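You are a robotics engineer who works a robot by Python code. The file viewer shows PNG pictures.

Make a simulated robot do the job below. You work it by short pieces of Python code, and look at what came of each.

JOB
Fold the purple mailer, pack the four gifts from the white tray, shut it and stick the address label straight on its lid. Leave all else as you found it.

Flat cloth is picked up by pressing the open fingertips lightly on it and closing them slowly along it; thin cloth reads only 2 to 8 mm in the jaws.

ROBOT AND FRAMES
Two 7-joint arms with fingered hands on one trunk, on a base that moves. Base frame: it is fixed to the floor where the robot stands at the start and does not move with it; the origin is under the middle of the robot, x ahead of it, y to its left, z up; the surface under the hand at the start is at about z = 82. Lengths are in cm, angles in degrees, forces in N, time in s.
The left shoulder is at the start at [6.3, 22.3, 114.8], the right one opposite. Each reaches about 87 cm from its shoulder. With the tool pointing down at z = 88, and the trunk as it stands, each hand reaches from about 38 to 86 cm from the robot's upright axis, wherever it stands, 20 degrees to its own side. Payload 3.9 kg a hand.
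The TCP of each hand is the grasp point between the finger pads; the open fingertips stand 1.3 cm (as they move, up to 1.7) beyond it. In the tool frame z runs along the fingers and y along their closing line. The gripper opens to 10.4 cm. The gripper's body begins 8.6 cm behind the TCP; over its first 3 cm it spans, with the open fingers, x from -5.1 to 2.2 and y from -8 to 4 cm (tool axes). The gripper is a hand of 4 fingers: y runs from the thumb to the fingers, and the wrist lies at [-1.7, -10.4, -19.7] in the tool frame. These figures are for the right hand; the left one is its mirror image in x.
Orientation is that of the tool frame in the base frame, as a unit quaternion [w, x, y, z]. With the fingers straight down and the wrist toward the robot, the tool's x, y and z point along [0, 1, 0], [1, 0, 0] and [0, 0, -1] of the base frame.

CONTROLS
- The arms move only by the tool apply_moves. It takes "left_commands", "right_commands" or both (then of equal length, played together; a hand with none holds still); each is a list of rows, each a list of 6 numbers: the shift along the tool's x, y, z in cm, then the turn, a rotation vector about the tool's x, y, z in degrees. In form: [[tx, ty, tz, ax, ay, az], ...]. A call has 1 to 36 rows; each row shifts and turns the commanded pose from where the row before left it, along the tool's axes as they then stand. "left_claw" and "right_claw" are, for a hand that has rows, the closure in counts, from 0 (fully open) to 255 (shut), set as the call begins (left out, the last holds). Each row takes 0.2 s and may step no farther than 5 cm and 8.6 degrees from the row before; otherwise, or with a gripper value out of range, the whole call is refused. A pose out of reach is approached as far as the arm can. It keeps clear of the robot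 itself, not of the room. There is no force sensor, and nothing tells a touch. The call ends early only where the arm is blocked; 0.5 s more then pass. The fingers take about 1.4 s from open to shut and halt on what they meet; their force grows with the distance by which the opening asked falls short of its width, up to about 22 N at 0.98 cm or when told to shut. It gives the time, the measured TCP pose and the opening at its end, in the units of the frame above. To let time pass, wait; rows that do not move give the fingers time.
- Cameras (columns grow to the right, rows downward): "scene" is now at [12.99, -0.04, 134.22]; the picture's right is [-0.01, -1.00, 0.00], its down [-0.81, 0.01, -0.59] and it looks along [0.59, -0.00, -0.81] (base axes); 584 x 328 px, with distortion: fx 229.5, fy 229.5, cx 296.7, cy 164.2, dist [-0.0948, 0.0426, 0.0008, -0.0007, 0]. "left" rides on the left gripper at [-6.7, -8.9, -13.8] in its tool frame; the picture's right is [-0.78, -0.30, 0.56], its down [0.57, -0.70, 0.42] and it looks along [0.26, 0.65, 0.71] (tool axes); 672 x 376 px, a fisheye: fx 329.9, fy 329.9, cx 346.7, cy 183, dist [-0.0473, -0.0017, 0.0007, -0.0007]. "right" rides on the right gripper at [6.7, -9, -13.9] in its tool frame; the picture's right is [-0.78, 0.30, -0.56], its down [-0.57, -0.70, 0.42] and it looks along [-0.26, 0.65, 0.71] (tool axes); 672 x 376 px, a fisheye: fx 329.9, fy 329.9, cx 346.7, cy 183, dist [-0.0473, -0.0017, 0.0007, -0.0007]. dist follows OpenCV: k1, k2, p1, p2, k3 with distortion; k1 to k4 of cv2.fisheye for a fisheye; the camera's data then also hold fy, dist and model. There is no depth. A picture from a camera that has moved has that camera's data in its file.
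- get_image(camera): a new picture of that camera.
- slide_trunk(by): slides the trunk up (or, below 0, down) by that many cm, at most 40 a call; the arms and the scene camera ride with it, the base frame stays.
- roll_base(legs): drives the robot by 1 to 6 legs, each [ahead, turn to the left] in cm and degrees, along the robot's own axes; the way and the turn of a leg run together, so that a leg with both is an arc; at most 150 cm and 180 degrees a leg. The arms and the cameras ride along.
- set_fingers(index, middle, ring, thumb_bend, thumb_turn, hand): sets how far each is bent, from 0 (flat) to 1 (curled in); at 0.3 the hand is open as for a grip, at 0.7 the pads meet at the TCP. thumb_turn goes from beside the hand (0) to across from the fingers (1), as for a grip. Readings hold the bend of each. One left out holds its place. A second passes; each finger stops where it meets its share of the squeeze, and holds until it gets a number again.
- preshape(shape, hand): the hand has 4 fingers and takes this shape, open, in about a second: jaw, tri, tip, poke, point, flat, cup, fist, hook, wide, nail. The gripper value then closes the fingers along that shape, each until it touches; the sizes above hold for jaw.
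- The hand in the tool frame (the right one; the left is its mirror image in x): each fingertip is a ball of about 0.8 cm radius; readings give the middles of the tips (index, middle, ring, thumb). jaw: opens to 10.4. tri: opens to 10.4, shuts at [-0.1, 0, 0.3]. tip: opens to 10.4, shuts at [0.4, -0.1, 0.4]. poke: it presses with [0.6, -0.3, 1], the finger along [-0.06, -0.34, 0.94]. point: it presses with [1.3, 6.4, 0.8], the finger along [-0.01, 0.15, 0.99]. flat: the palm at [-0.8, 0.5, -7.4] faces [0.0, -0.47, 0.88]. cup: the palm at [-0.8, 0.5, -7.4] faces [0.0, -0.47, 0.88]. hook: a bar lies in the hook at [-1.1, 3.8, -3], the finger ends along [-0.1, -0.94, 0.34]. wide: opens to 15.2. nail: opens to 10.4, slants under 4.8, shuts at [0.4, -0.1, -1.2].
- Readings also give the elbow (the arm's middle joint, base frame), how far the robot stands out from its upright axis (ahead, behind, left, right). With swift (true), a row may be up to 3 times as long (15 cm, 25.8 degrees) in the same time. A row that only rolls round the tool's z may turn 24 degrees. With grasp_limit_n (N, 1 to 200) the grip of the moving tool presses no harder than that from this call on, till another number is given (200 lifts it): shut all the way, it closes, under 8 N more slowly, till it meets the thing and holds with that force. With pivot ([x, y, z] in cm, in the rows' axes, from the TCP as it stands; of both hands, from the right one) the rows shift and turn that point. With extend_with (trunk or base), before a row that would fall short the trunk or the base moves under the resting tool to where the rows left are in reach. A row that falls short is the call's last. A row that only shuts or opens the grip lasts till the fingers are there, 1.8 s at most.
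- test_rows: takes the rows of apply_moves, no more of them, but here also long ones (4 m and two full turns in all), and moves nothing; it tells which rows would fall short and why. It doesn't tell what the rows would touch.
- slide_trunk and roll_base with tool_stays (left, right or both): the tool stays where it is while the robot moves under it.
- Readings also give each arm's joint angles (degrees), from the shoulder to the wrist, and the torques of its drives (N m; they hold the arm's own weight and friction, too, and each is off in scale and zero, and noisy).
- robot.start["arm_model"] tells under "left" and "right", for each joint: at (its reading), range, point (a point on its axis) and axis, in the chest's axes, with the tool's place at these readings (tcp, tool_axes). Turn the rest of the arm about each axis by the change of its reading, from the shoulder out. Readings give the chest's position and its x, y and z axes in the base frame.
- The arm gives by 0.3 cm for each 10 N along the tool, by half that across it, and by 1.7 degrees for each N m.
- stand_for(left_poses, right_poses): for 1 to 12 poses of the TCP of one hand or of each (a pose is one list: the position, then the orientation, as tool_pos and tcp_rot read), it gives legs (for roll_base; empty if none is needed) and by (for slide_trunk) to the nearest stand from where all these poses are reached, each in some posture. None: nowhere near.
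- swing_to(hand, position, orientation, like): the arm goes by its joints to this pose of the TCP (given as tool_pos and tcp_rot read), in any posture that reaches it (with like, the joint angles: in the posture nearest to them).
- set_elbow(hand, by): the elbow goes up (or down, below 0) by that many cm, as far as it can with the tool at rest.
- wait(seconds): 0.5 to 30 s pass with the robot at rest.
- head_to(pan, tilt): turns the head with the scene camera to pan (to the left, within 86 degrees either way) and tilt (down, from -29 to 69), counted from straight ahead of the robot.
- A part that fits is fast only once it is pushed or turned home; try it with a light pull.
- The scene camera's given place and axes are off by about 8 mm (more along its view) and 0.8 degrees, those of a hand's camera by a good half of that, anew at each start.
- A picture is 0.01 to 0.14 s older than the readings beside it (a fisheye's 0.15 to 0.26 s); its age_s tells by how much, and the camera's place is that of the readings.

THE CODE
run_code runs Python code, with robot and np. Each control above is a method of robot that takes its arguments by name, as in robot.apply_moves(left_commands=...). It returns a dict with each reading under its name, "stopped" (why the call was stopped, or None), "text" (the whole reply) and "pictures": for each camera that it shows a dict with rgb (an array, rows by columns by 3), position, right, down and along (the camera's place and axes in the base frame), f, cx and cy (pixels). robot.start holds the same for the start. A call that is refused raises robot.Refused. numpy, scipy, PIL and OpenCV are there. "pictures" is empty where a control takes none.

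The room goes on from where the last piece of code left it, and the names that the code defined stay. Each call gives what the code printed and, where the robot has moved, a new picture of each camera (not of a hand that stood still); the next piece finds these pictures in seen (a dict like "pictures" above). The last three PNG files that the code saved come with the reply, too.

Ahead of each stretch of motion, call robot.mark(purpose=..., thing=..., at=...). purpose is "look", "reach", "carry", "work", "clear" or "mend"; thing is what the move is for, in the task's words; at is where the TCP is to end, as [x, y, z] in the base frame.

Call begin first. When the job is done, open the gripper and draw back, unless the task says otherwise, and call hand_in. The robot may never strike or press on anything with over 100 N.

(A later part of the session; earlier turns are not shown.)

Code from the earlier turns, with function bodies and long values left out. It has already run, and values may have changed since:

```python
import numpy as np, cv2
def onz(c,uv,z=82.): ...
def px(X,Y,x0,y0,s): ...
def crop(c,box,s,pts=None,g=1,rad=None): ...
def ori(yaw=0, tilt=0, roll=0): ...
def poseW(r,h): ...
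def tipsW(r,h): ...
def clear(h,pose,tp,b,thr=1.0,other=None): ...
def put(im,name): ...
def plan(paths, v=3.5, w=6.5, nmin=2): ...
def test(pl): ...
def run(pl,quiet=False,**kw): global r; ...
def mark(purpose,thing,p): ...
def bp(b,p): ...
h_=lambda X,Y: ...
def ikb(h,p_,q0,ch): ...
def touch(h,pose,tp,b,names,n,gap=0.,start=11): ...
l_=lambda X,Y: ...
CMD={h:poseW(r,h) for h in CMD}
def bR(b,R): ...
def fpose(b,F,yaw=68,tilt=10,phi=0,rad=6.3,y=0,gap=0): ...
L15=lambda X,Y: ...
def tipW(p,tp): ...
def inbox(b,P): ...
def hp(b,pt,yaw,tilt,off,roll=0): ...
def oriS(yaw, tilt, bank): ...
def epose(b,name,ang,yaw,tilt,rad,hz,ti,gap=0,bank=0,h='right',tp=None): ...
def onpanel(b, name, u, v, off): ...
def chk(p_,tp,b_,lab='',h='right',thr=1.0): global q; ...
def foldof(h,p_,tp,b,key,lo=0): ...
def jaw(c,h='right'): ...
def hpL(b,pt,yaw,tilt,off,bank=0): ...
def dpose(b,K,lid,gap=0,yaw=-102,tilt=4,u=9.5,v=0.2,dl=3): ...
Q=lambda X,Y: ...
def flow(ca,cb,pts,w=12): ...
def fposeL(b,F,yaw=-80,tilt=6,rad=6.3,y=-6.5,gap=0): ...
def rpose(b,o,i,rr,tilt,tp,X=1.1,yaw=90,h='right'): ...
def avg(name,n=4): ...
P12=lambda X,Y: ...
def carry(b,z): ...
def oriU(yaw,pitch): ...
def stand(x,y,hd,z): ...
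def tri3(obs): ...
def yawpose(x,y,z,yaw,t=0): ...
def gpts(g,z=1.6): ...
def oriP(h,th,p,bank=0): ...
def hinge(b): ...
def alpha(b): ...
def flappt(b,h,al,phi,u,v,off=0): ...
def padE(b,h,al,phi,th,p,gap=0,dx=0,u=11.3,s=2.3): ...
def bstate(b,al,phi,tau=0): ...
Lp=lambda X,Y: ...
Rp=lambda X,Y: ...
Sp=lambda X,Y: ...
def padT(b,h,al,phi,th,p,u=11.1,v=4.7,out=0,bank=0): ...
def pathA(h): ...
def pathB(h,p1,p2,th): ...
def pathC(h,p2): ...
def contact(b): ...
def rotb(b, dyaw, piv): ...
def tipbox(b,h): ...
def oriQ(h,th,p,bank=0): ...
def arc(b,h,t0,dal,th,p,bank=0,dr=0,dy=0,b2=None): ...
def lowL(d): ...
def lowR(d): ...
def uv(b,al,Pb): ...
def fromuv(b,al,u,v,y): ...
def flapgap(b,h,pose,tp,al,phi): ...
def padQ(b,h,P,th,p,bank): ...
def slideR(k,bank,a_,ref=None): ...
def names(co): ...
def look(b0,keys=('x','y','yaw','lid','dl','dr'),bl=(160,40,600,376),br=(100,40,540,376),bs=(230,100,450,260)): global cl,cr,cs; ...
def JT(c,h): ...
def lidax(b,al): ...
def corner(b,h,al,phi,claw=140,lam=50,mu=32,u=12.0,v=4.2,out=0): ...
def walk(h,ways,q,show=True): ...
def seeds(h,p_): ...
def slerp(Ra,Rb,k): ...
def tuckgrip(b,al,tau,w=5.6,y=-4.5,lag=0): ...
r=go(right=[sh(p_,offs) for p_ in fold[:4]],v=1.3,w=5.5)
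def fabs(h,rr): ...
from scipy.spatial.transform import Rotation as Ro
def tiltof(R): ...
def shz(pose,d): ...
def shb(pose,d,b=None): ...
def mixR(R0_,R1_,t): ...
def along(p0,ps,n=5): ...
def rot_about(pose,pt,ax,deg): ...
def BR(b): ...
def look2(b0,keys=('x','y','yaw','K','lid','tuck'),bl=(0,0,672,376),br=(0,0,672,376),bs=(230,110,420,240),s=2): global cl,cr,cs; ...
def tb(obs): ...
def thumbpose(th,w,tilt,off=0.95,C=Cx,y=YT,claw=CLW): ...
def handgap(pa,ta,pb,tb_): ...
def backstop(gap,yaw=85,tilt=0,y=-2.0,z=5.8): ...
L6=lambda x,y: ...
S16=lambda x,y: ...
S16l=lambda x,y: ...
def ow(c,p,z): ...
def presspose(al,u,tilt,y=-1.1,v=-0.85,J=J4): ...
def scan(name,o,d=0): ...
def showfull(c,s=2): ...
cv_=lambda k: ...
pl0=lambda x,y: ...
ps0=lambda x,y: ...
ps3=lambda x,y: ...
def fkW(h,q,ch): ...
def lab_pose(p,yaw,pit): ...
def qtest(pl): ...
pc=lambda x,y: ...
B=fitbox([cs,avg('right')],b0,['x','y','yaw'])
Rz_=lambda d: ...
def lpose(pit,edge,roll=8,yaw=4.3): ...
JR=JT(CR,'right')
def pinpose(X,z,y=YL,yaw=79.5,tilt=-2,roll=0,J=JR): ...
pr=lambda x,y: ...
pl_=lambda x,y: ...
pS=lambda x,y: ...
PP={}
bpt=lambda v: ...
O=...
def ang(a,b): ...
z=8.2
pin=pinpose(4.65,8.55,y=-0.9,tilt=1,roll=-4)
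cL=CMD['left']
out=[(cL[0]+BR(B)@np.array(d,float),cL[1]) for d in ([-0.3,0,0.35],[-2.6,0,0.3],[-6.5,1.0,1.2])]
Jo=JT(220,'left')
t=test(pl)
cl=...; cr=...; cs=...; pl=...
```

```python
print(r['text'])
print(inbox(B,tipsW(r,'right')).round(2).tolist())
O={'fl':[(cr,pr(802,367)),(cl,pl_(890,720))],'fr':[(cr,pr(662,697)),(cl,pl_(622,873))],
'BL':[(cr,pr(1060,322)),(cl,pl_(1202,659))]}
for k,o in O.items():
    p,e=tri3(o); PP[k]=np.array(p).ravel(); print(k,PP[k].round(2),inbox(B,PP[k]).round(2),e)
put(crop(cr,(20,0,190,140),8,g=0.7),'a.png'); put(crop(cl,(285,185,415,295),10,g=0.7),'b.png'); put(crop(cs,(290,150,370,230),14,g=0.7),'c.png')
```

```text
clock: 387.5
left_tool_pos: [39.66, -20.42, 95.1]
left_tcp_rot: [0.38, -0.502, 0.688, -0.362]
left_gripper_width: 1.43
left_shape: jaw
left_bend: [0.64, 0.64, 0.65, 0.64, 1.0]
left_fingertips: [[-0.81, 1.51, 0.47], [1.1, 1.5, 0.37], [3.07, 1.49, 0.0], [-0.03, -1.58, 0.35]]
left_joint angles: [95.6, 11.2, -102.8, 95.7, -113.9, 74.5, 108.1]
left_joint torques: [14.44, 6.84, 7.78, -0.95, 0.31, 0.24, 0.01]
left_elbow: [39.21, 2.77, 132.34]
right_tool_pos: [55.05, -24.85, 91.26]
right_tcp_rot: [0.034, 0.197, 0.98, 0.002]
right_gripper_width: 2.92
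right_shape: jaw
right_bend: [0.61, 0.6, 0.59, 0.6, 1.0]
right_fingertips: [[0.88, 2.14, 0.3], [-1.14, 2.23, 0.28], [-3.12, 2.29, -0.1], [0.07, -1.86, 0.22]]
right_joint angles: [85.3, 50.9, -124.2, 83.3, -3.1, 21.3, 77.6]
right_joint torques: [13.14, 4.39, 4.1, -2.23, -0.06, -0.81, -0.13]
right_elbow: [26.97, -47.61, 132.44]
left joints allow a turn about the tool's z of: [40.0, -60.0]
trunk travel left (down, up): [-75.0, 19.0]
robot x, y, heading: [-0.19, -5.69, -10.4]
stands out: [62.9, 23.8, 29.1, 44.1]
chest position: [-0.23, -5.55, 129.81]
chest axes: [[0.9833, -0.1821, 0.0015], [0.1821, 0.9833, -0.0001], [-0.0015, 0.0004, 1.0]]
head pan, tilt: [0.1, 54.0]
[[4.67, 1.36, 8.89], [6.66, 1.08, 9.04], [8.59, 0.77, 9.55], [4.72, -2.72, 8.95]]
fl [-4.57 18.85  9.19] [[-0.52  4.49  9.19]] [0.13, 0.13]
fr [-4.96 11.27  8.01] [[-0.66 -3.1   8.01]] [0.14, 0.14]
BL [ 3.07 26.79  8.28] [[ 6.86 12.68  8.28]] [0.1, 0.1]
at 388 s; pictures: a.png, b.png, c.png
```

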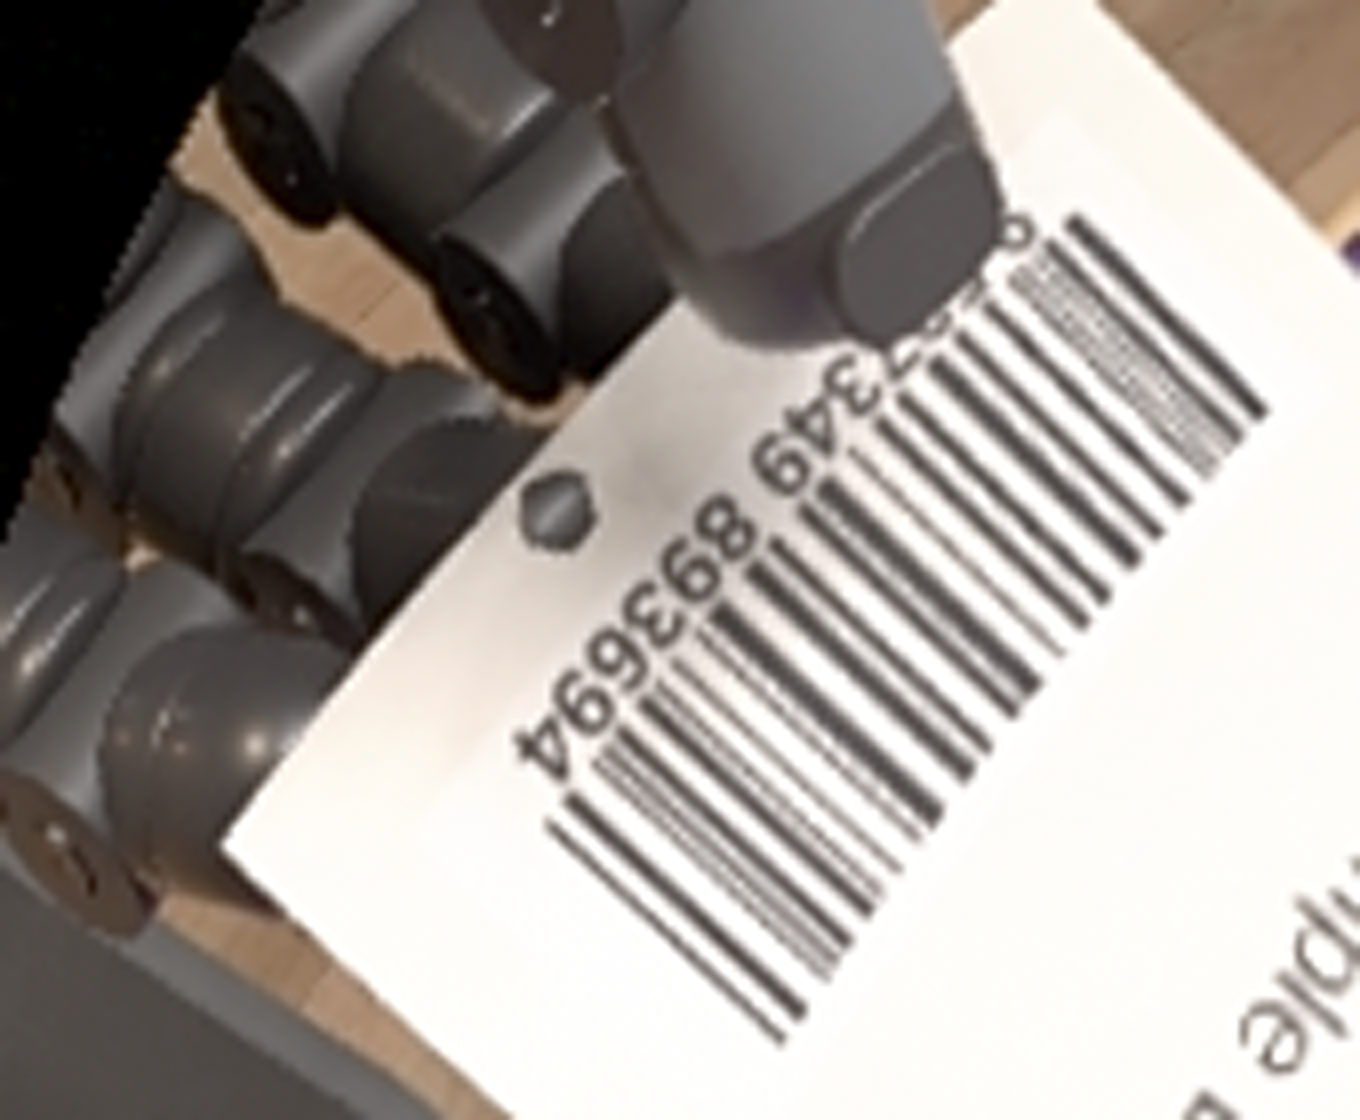

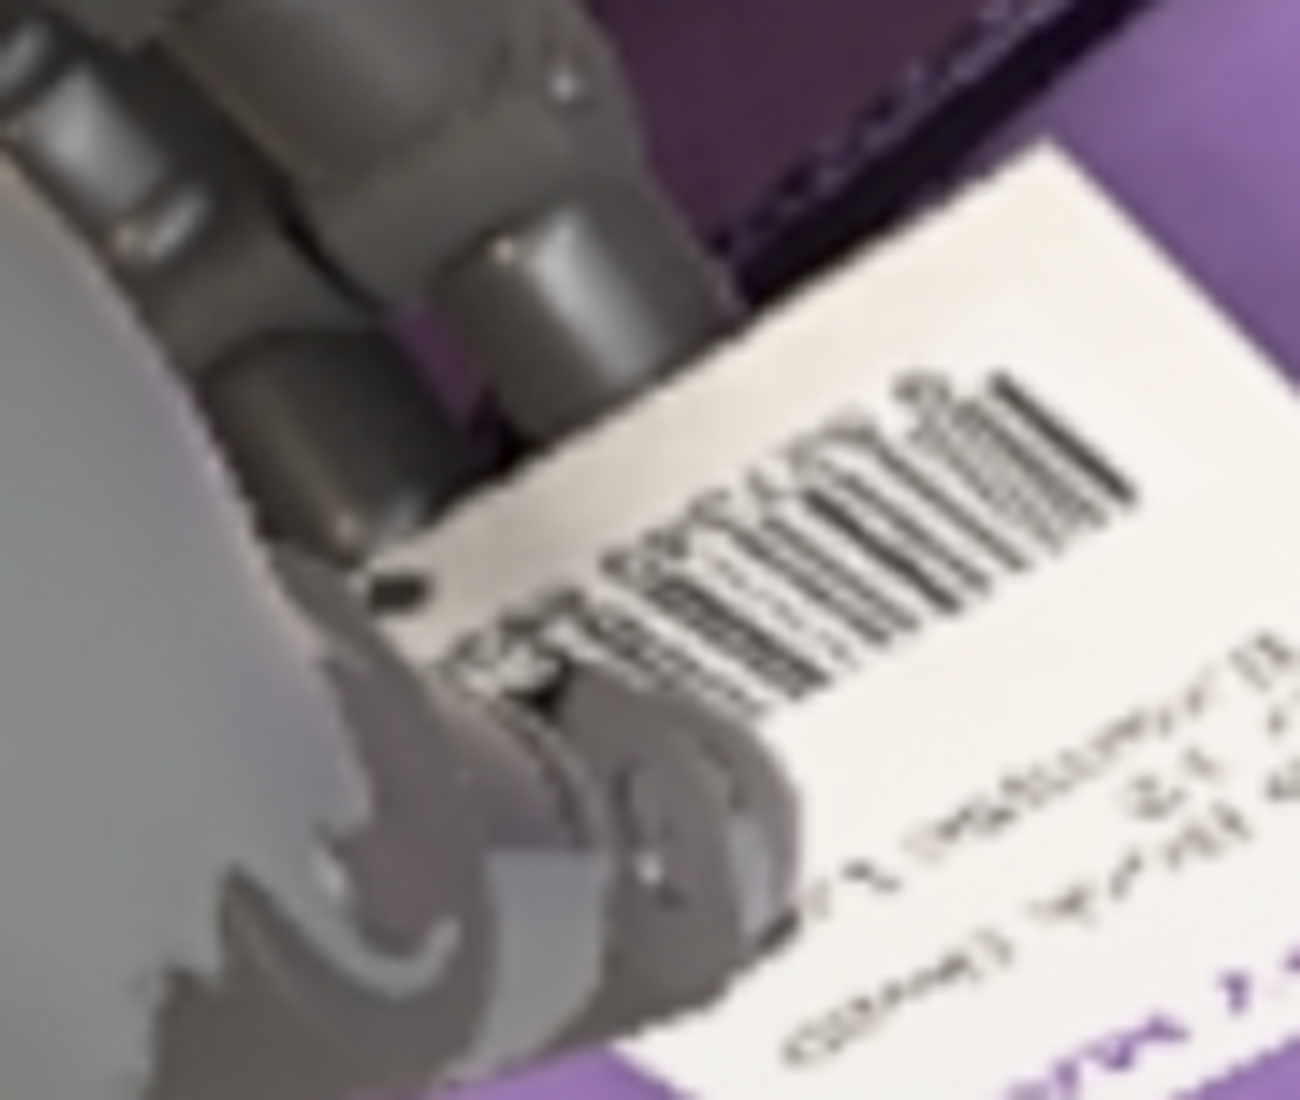

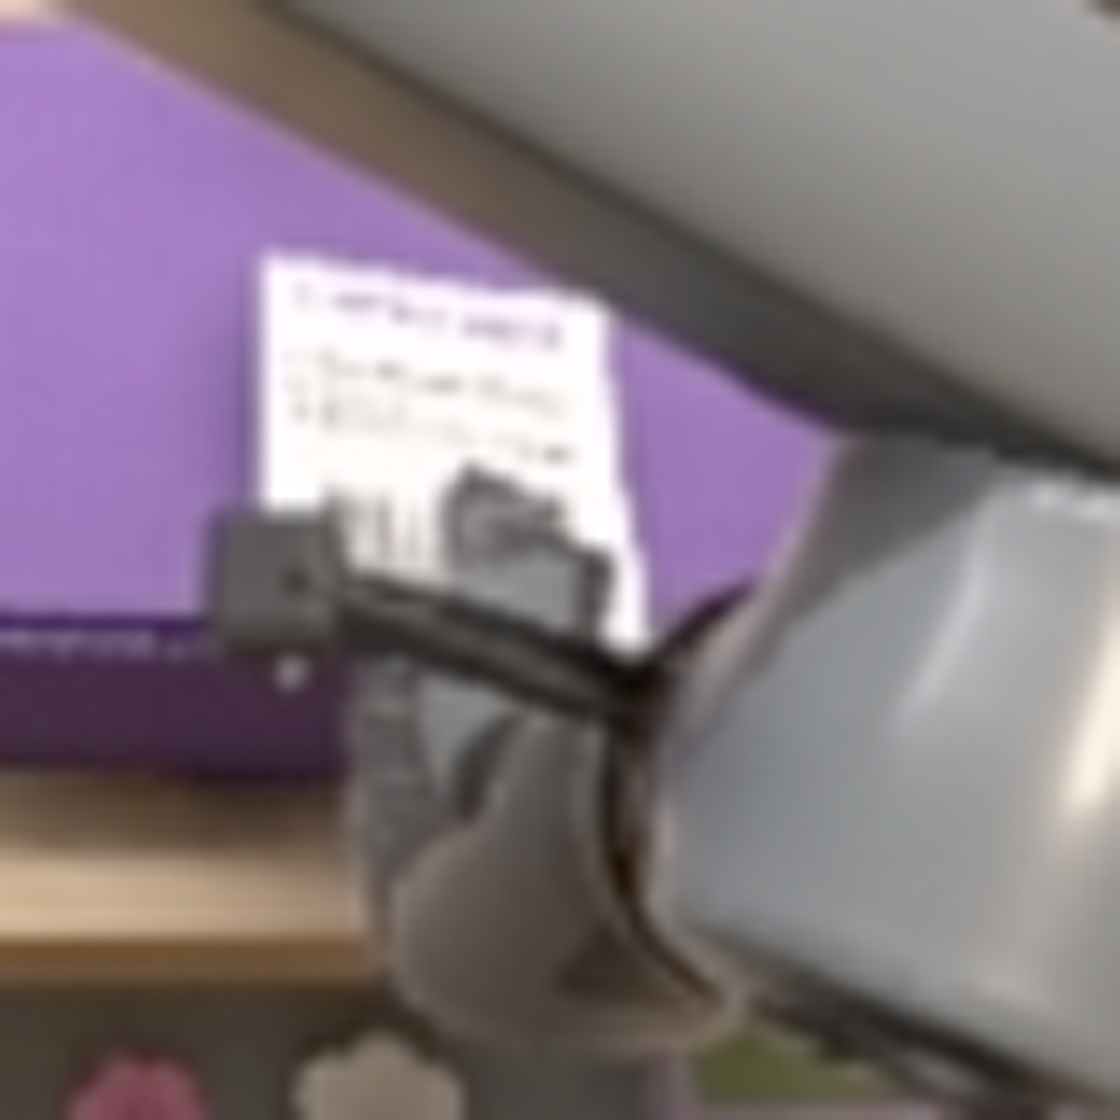

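```python
print('hinge L cam',[ow(cl,pl_(*p),8.1).tolist() for p in ((1172,677),(1000,832),(800,975),(600,1100))])
print('hinge R cam',[ow(cr,pr(*p),8.1).tolist() for p in ((1053,340),(1008,690),(985,880),(962,1050))])
print('crease L',[ow(cl,pl_(*p),7.8).tolist() for p in ((932,247),(680,455),(172,847))],'R',[ow(cr,pr(*p),7.8).tolist() for p in ((598,66),(108,905))])
pH,RH=poseW(r,'left')
LT={k:RH.T@(PP[k]-pH) for k in ('fl','fr')}; print(LT)
Jn=np.array(r['left_fingertips'])
# near corners from the right cam, on the plane of the near strip
def onplane(c,p,P0,n):
    a=np.array(onz(c,p,9.0)).ravel(); o=np.array(c['position']); d=a-o
    return o+d*((P0-o)@n)/(d@n)
P0=pH+RH@(Jn[1]+np.array([0,-0.75,0])); 
for nm,c,p in (('nr',cr,px(222,848,20,0,8)),('poke',cr,px(558,512,20,0,8)),('nl',cl,px(1045,138,285,185,10))):
    q=onplane(c,p,P0,RH[:,1]); print(nm,q.round(2),(RH.T@(q-pH)).round(2))
```

```text
hinge L cam [[2.73, 25.7, 8.1], [2.75, 19.08, 8.1], [2.39, 12.07, 8.1], [2.25, 4.71, 8.1]]
hinge R cam [[3.13, 26.19, 8.1], [2.82, 14.51, 8.1], [2.82, 9.97, 8.1], [2.79, 6.18, 8.1]]
crease L [[-12.73, 26.04, 7.8], [-12.97, 19.05, 7.8], [-13.49, 3.95, 7.8]] R [[-12.64, 26.19, 7.8], [-13.32, 3.6, 7.8]]
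{'fl': array([-3.63168867, -0.70483592, 11.25504414]), 'fr': array([ 4.04619703, -0.68782178, 11.11429936])}
nr [-15.83  11.41  11.97] [ 3.64  0.75 -0.36]
poke [-15.35  14.05  12.2 ] [0.98 0.75 0.08]
nl [-15.34  18.69  13.02] [-3.73  0.75 -0.09]
at 388 s; pictures: none, as the robot has not moved
```

```python
p8=lambda x,y:px(x,y,20,0,8); p10=lambda x,y:px(x,y,285,185,10)
O={'poke':[(cr,p8(558,512)),(cl,p10(397,590))],'bc nl':[(cr,p8(1075,215)),(cl,p10(1005,372))],'bc fl':[(cr,p8(1268,410)),(cl,p10(1135,495))],
'4':[(cr,pr(600,215)),(cl,pl_(775,652))],'G':[(cr,pr(668,283)),(cl,pl_(808,683))],'H':[(cr,pr(745,360)),(cl,pl_(842,722))],'L':[(cr,pr(622,612)),(cl,pl_(628,838))],'p':[(cr,pr(515,540)),(cl,pl_(577,802))]}
for k,o in O.items():
    p,e=tri3(o); p=np.array(p).ravel(); print(k,(RH.T@(p-pH)).round(2),e)
```

```text
poke [1.02 0.73 0.05] [0.04, 0.04]
bc nl [-2.61  0.46  1.3 ] [0.06, 0.06]
bc fl [-2.55  0.29  3.18] [0.1, 0.1]
4 [-2.97 -0.06  5.66] [0.03, 0.03]
G [-2.93 -0.21  7.63] [0.07, 0.07]
H [-2.79 -0.54  9.94] [0.09, 0.09]
L [ 3.01 -0.4   9.79] [0.11, 0.11]
p [2.9  0.12 7.48] [0.08, 0.08]
at 388 s; pictures: none, as the robot has not moved
```

```python
B.update(x=-5.15,y=14.6,yaw=-1.6)
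bpt=lambda v: bp(B,np.array(v,float))
FE=np.array([0.2,-0.7,11.18]); J1=np.array([0.05,0.24,3.5]); YL=-1.0
def lp2(P,pt,tool,yaw=1.0,roll=0.3):
    R=bR(B,oriU(yaw,P))@Rz_(roll)
    return (bpt(pt)-R@tool,R)
cL=CMD['left']; cR=CMD['right']
lift=(cL[0]+np.array([1.2,-0.2,1.1]),mixR(cL[1],lp2(26,[0,0,0],FE)[1],0.6))
hovL=lp2(26,[5.7,YL,9.1],FE)
tch=lp2(28,[5.7,YL,8.05],FE)
finL=lp2(52,[-1.9,YL,8.0],J1)
for nm,q in (('lift',lift),('hov',hovL),('touch',tch),('fin',finL)):
    print(nm,inbox(B,q[0]).round(2),[inbox(B,q[0]+q[1]@LT[k]).round(2).tolist() for k in ('fl','fr')],clear('left',q,Jn,B,thr=1.5))
def presspose2(X,y,z,yaw=105,tilt=1.5,roll=-1,J=JR):
    R=bR(B,ori(yaw,tilt))@Ro.from_euler('y',roll,degrees=True).as_matrix()
    return (bpt([X,y,z])-R@J[0],R)
prs=presspose2(0.5,0.9,8.5); hovR=presspose2(3.0,0.2,13.6)
print(inbox(B,tipW(prs,JR)).round(2).tolist(),handgap(finL,Jn,prs,JR),handgap(hovL,Jn,hovR,JR),handgap(finL,Jn,hovR,JR))
upR=(cR[0]+np.array([0.3,0,3.2]),mixR(cR[1],hovR[1],0.25))
print(qtest(plan({'left':[cL,lift,hovL,tch,finL,finL],'right':[upR,hovR,hovR,hovR,hovR,prs]},v=1.5,w=5)))
back=[(finL[0]+BR(B)@np.array(d,float),finL[1]) for d in ([-2,0,0.3],[-7,2,3])]
print(qtest(plan({'left':[cL,lift,hovL,tch,finL,finL]+back,'right':[upR,hovR,hovR,hovR,hovR,prs,prs,prs]},v=2.5,w=7)))
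```

```text
lift [[-8.75 -0.21 14.06]] [[[1.6, 3.79, 9.92]], [[1.53, -3.87, 9.45]]] []
hov [[-4.66 -0.98 13.37]] [[[5.71, 2.83, 9.09]], [[5.69, -4.85, 9.1]]] []
touch [[-4.5  -0.97 12.68]] [[[5.71, 2.83, 8.04]], [[5.69, -4.85, 8.05]]] ['F-middle 1.3', 'lid-middle 1.3', 'tuck-middle 1.3']
fin [[-3.87 -0.99 10.91]] [[[3.57, 2.77, 2.48]], [[3.57, -4.91, 2.56]]] ['F-middle 1.2', 'lid-middle 0.9', 'tuck-middle 1.1']
[[0.5, 0.9, 8.5], [2.36, 1.43, 8.51], [4.33, 1.94, 8.94], [2.5, -3.35, 8.52]] (1.0, 'thumb', 'index') (5.1, 'thumbtip', 'index') (3.8, 'thumb', 'index')
every row is in reach
every row is in reach
at 388 s; pictures: scene
```

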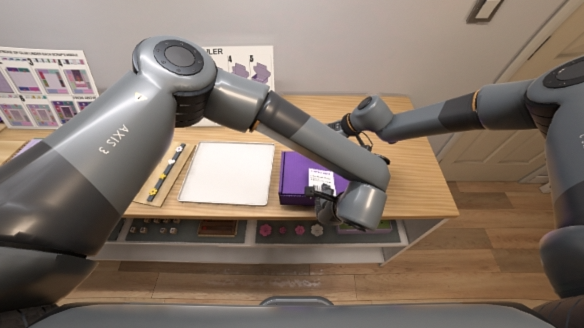

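```python
hovR=presspose2(3.4,0.2,13.6)
pl=plan({'left':[lift,hovL],'right':[upR,hovR]},v=1.1,w=4); t=test(pl)
if 'every row is in reach' in t:
    mark('mend','address label',hovL[0]); run(pl)
    cl=avg('left'); cs=avg('scene'); cr=avg('right')
    put(crop(cl,(200,60,600,376),3.5,g=0.8),'a.png'); put(crop(cs,(260,120,400,230),9,g=0.8),'b.png'); put(crop(cr,(0,0,480,376),2.8,g=0.8),'c.png')
```

```text
9 rows: every row is in reach
left fingertips at the last pose, as now bent (base frame): [[44.5, -21.6, 93.9], [44.1, -23.5, 93.9], [43.4, -25.4, 94.1], [45.6, -22.6, 96.7]]
right fingertips at the last pose, as now bent (base frame): [[52.7, -23.4, 95.4], [54.6, -23.2, 95.4], [56.6, -22.9, 95.8], [53.7, -27.2, 95.5]]
left tcp [-9.97 13.69 13.44] err [-0.14 -0.06  0.07] [ 0.1  0.2 -0.3] w 1.39 bend [0.64, 0.64, 0.65, 0.64, 1.0]
   tips [[-10.2, 14.51, 11.88], [-10.32, 12.6, 11.92], [-10.69, 10.64, 12.09], [-8.96, 13.69, 14.7]]
   q [94.0, 16.7, -101.3, 93.2, -117.1, 66.1, 105.8] tq [16.54, 6.21, 8.13, -1.15, 0.15, 0.17, 0.04] elb [-19.  41.  51.]
right tcp [-0.49 12.6  13.62] err [-0.08 -0.09 -0.36] [ 0.2  0.1 -0.2] w 2.99 bend [0.59, 0.59, 0.59, 0.58, 1.0]
   tips [[-1.83, 14.55, 13.32], [0.05, 15.01, 13.29], [2.02, 15.54, 13.84], [-0.03, 10.42, 13.3]]
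   q [90.7, 47.7, -126.9, 73.8, -5.6, 48.8, 65.9] tq [19.07, 6.47, 8.3, -3.57, 0.94, 0.46, 0.12] elb [-22. -12.  52.]
at 391 s; pictures: scene, right, left, a.png, b.png, c.png
```

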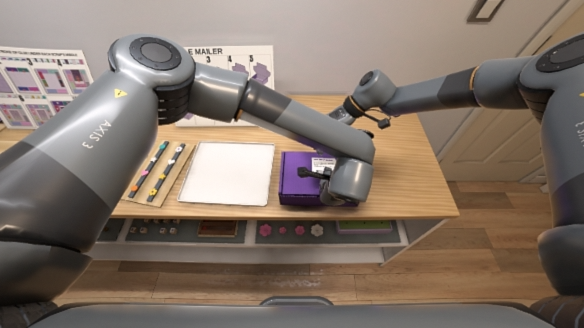

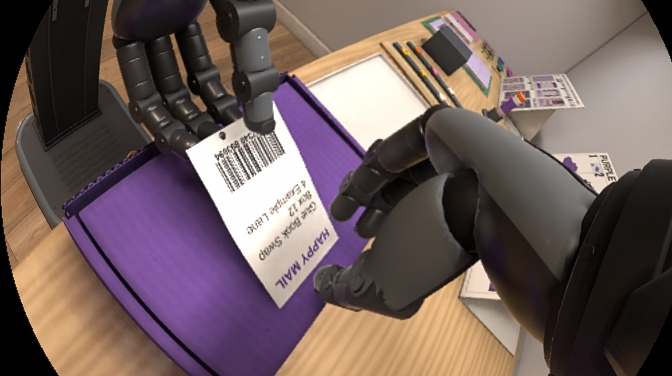

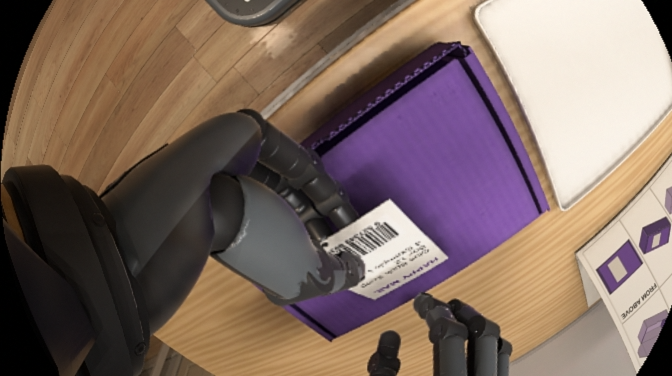

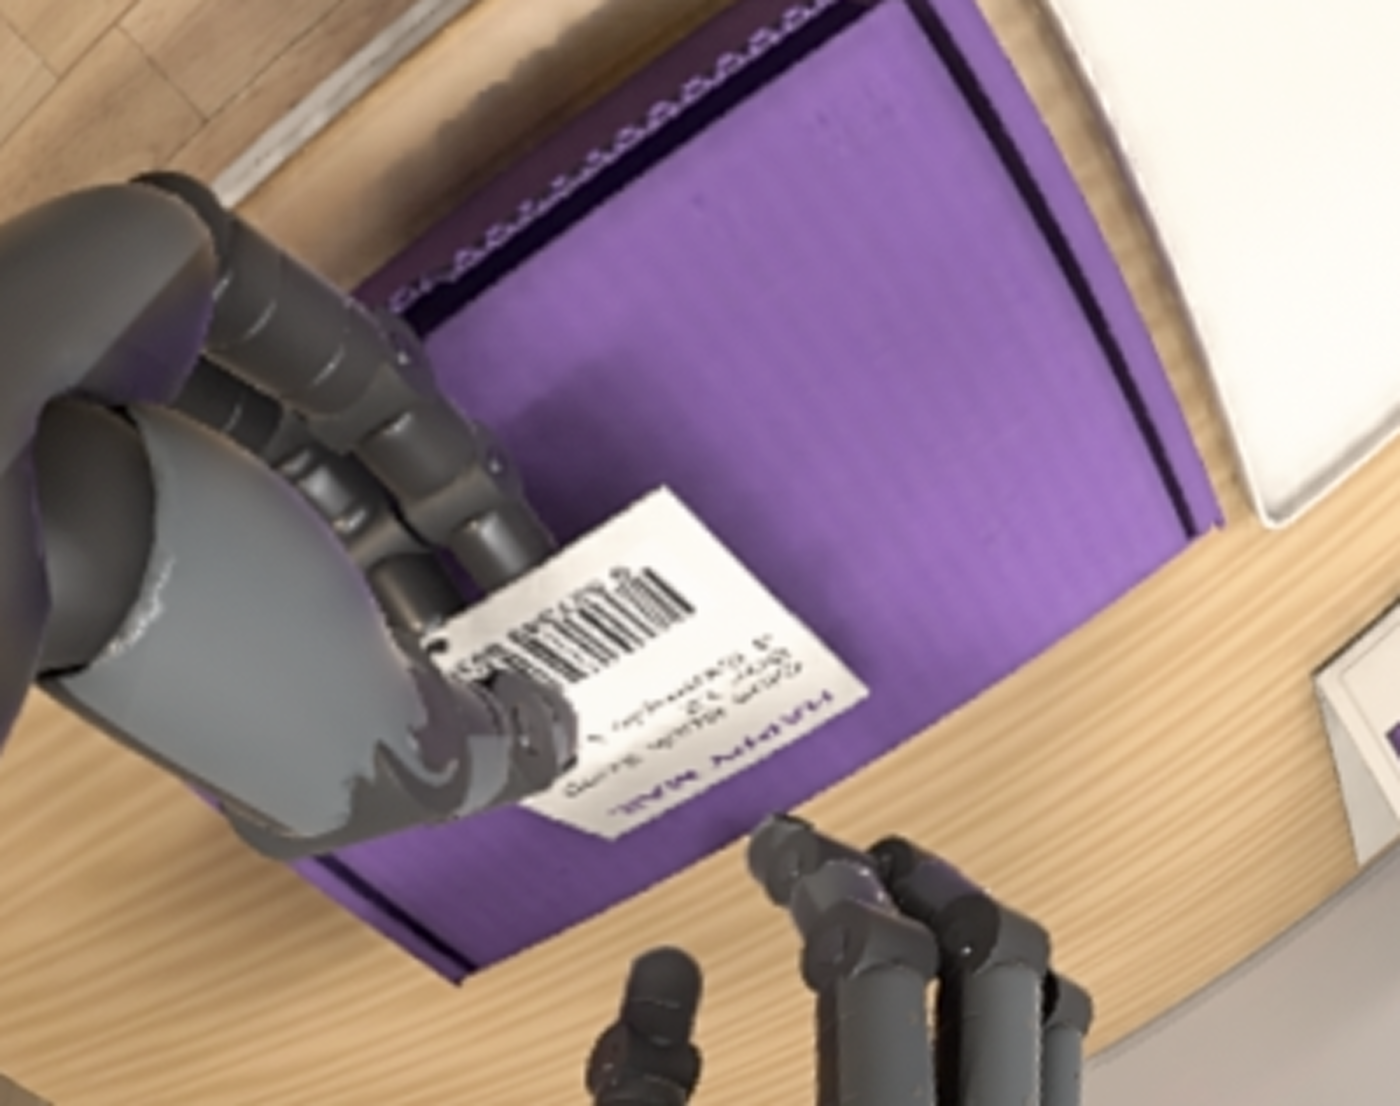

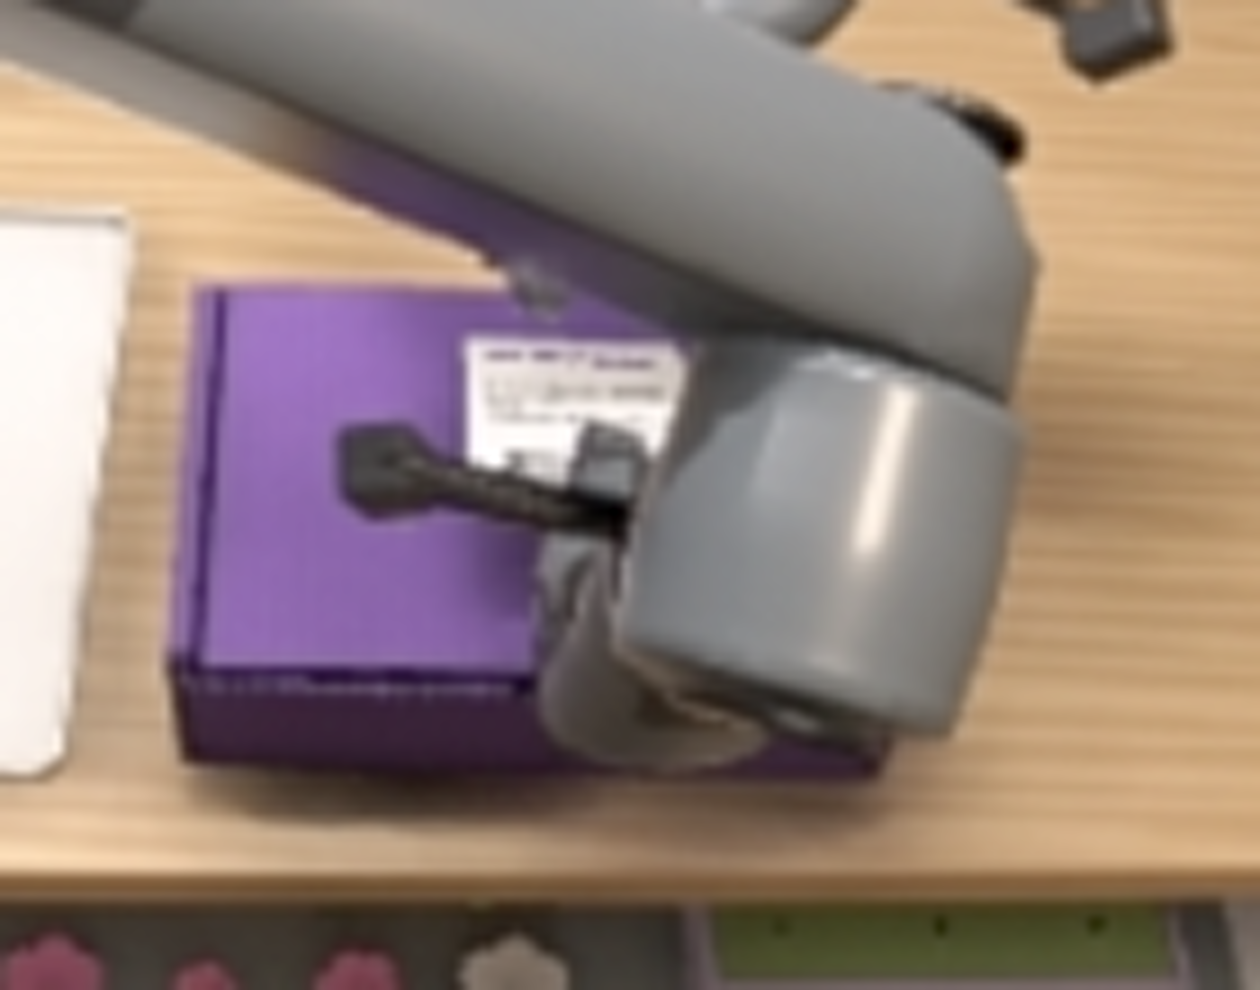

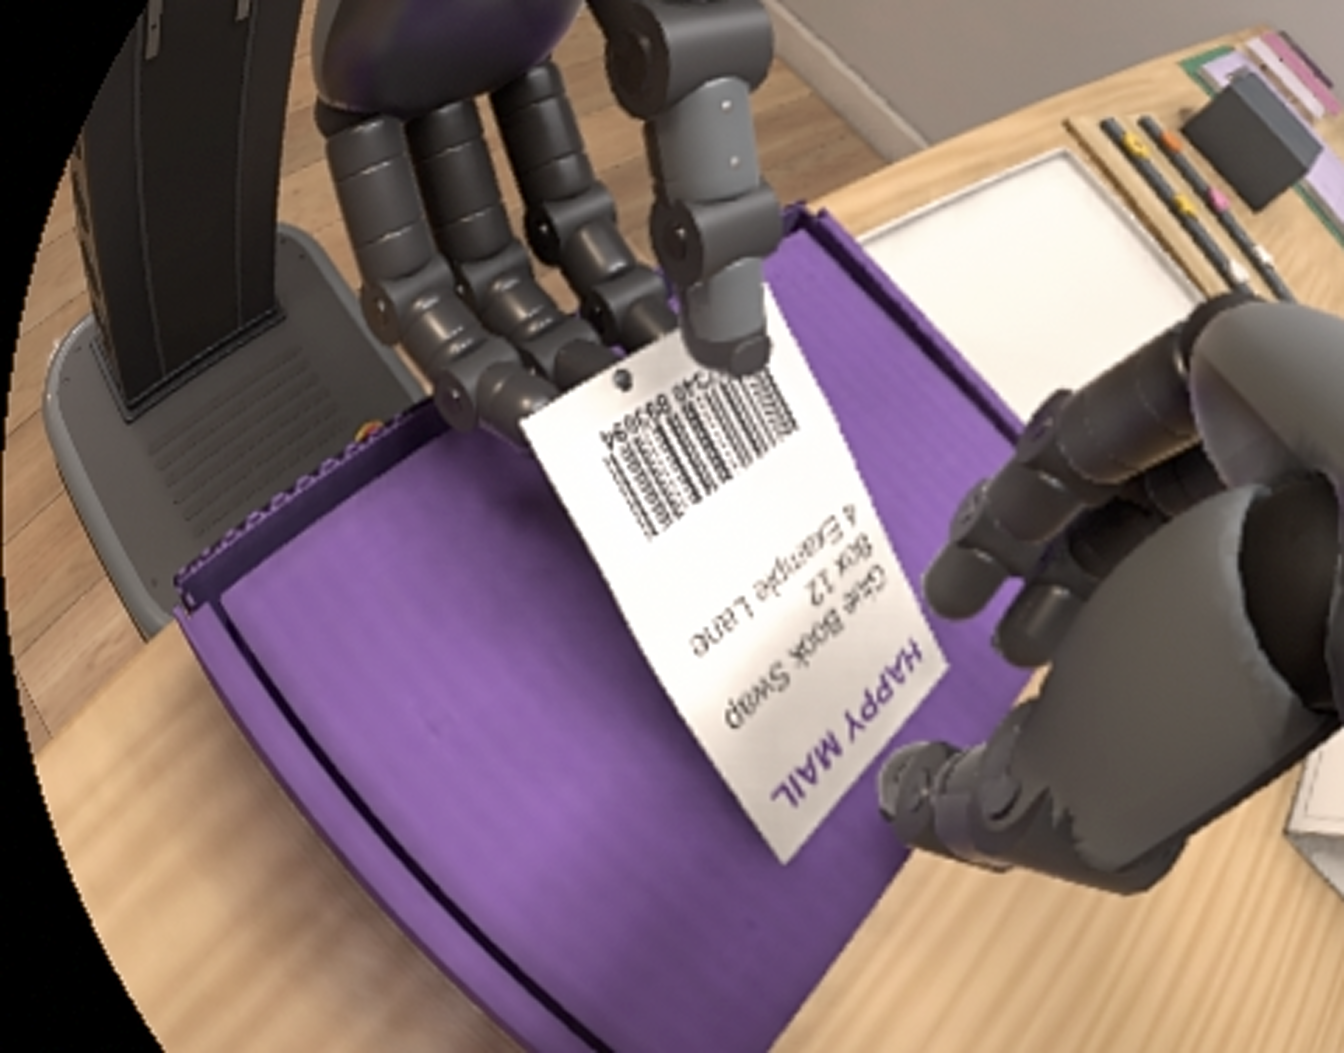

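```python
O={'fl':[(cr,pr(948,665)),(cl,pl_(869,691)),(cs,pS(465,339))],'fr':[(cr,pr(784,866)),(cl,pl_(611,840))],'nl':[(cr,pr(766,282)),(cl,pl_(665,485))],
'BL':[(cl,pl_(1222,524)),(cs,pS(195,287))]}
for k,o in O.items():
    p,e=tri3(o); PP[k]=np.array(p).ravel(); print(k,PP[k].round(2),inbox(B,PP[k]).round(2),e)
z=8.15
print('left cam: label',ang(ow(cl,pl_(869,691),z),ow(cl,pl_(611,840),z)),'hinge',ang(ow(cl,pl_(1188,540),z),ow(cl,pl_(478,973),z)),ow(cl,pl_(1188,540),z),ow(cl,pl_(478,973),z))
print('right cam: label',ang(ow(cr,pr(948,665),z),ow(cr,pr(784,866),z)),'hinge',ang(ow(cr,pr(1035,672),z),ow(cr,pr(768,1050),z)),ow(cr,pr(1035,672),z))
print('right side of lid',[inbox(B,ow(cr,pr(*p),zz)).round(2).tolist() for p,zz in (((222,597),7.8),((400,835),7.95),((612,1048),8.05))])
print('left side of lid',[inbox(B,ow(cl,pl_(*p),zz)).round(2).tolist() for p,zz in (((905,2),7.8),((1188,540),8.1))])
```

```text
fl [ 0.47 17.11  8.15] [[5.55 2.66 8.15]] [0.06, 0.05, 0.03]
fr [0.23 9.41 8.04] [[ 5.53 -5.04  8.04]] [0.01, 0.01]
nl [-10.    17.57  12.84] [[-4.93  2.83 12.84]] [0.0, 0.0]
BL [ 3.04 26.95  8.07] [[ 7.85 12.57  8.07]] [0.09, 0.09]
left cam: label -2.11 hinge -1.01 [ 2.71 25.83  8.15] [2.31 3.12 8.15]
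right cam: label -2.35 hinge -1.49 [ 2.86 19.3   8.15]
right side of lid [[[-7.77, -11.2, 7.8]], [[-1.12, -11.17, 7.95]], [[5.14, -11.27, 8.05]]]
left side of lid [[[-7.61, 11.39, 7.8]], [[7.59, 11.46, 8.1]]]
at 391 s; pictures: none, as the robot has not moved
```

```python
finL=lp2(52,[-1.95,YL-0.05,8.0],J1,yaw=1.5)
cL=CMD['left']
mid=((cL[0]+finL[0])/2+np.array([0.1,0,-0.05]),mixR(cL[1],finL[1],0.5))
hovR2=presspose2(2.6,0.6,12.0)
print(handgap(finL,Jn,hovR2,JR))
pl=plan({'left':[mid,finL],'right':[CMD['right'],hovR2]},v=0.8,w=3.3); t=test(pl)
if 'every row is in reach' in t:
    mark('mend','address label',finL[0]); run(pl)
    cl=avg('left'); cs=avg('scene'); cr=avg('right')
    put(crop(cl,(200,60,600,376),3.5,g=0.8),'a.png'); put(crop(cs,(260,120,400,230),9,g=0.8),'b.png'); put(crop(cr,(0,0,480,376),2.8,g=0.8),'c.png')
```

```text
(3.7, 'thumb', 'index')
9 rows: every row is in reach
left fingertips at the last pose, as now bent (base frame): [[44.6, -21.7, 91.7], [44.2, -23.6, 91.7], [43.6, -25.5, 92.0], [46.7, -22.9, 93.7]]
right fingertips at the last pose, as now bent (base frame): [[51.9, -22.6, 93.7], [53.9, -22.5, 93.8], [55.9, -22.3, 94.2], [53.1, -27.1, 93.7]]
left tcp [-9.12 13.72 10.97] err [-0.02  0.06  0.06] [-0.2  0.  -0.4] w 1.52 bend [0.64, 0.65, 0.65, 0.64, 1.0]
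   tips [[-10.01, 14.54, 9.67], [-10.16, 12.65, 9.86], [-10.33, 10.67, 10.05], [-7.66, 13.73, 11.67]]
   q [84.0, 19.4, -94.3, 76.3, -91.0, 67.3, 73.4] tq [18.27, 5.71, 8.43, -0.31, 0.74, -0.15, 0.06] elb [-19.  43.  46.]
right tcp [-1.2  13.04 11.89] err [ 0.   -0.07 -0.49] [ 0.2  0.1 -0.2] w 2.99 bend [0.59, 0.59, 0.59, 0.58, 1.0]
   tips [[-2.54, 14.99, 11.59], [-0.66, 15.45, 11.56], [1.31, 15.98, 12.11], [-0.74, 10.86, 11.57]]
   q [89.0, 47.2, -126.5, 74.6, -5.9, 46.6, 65.2] tq [18.8, 5.97, 8.56, -3.23, 0.92, 0.41, 0.11] elb [-22. -12.  51.]
at 393 s; pictures: scene, right, left, a.png, b.png, c.png
```

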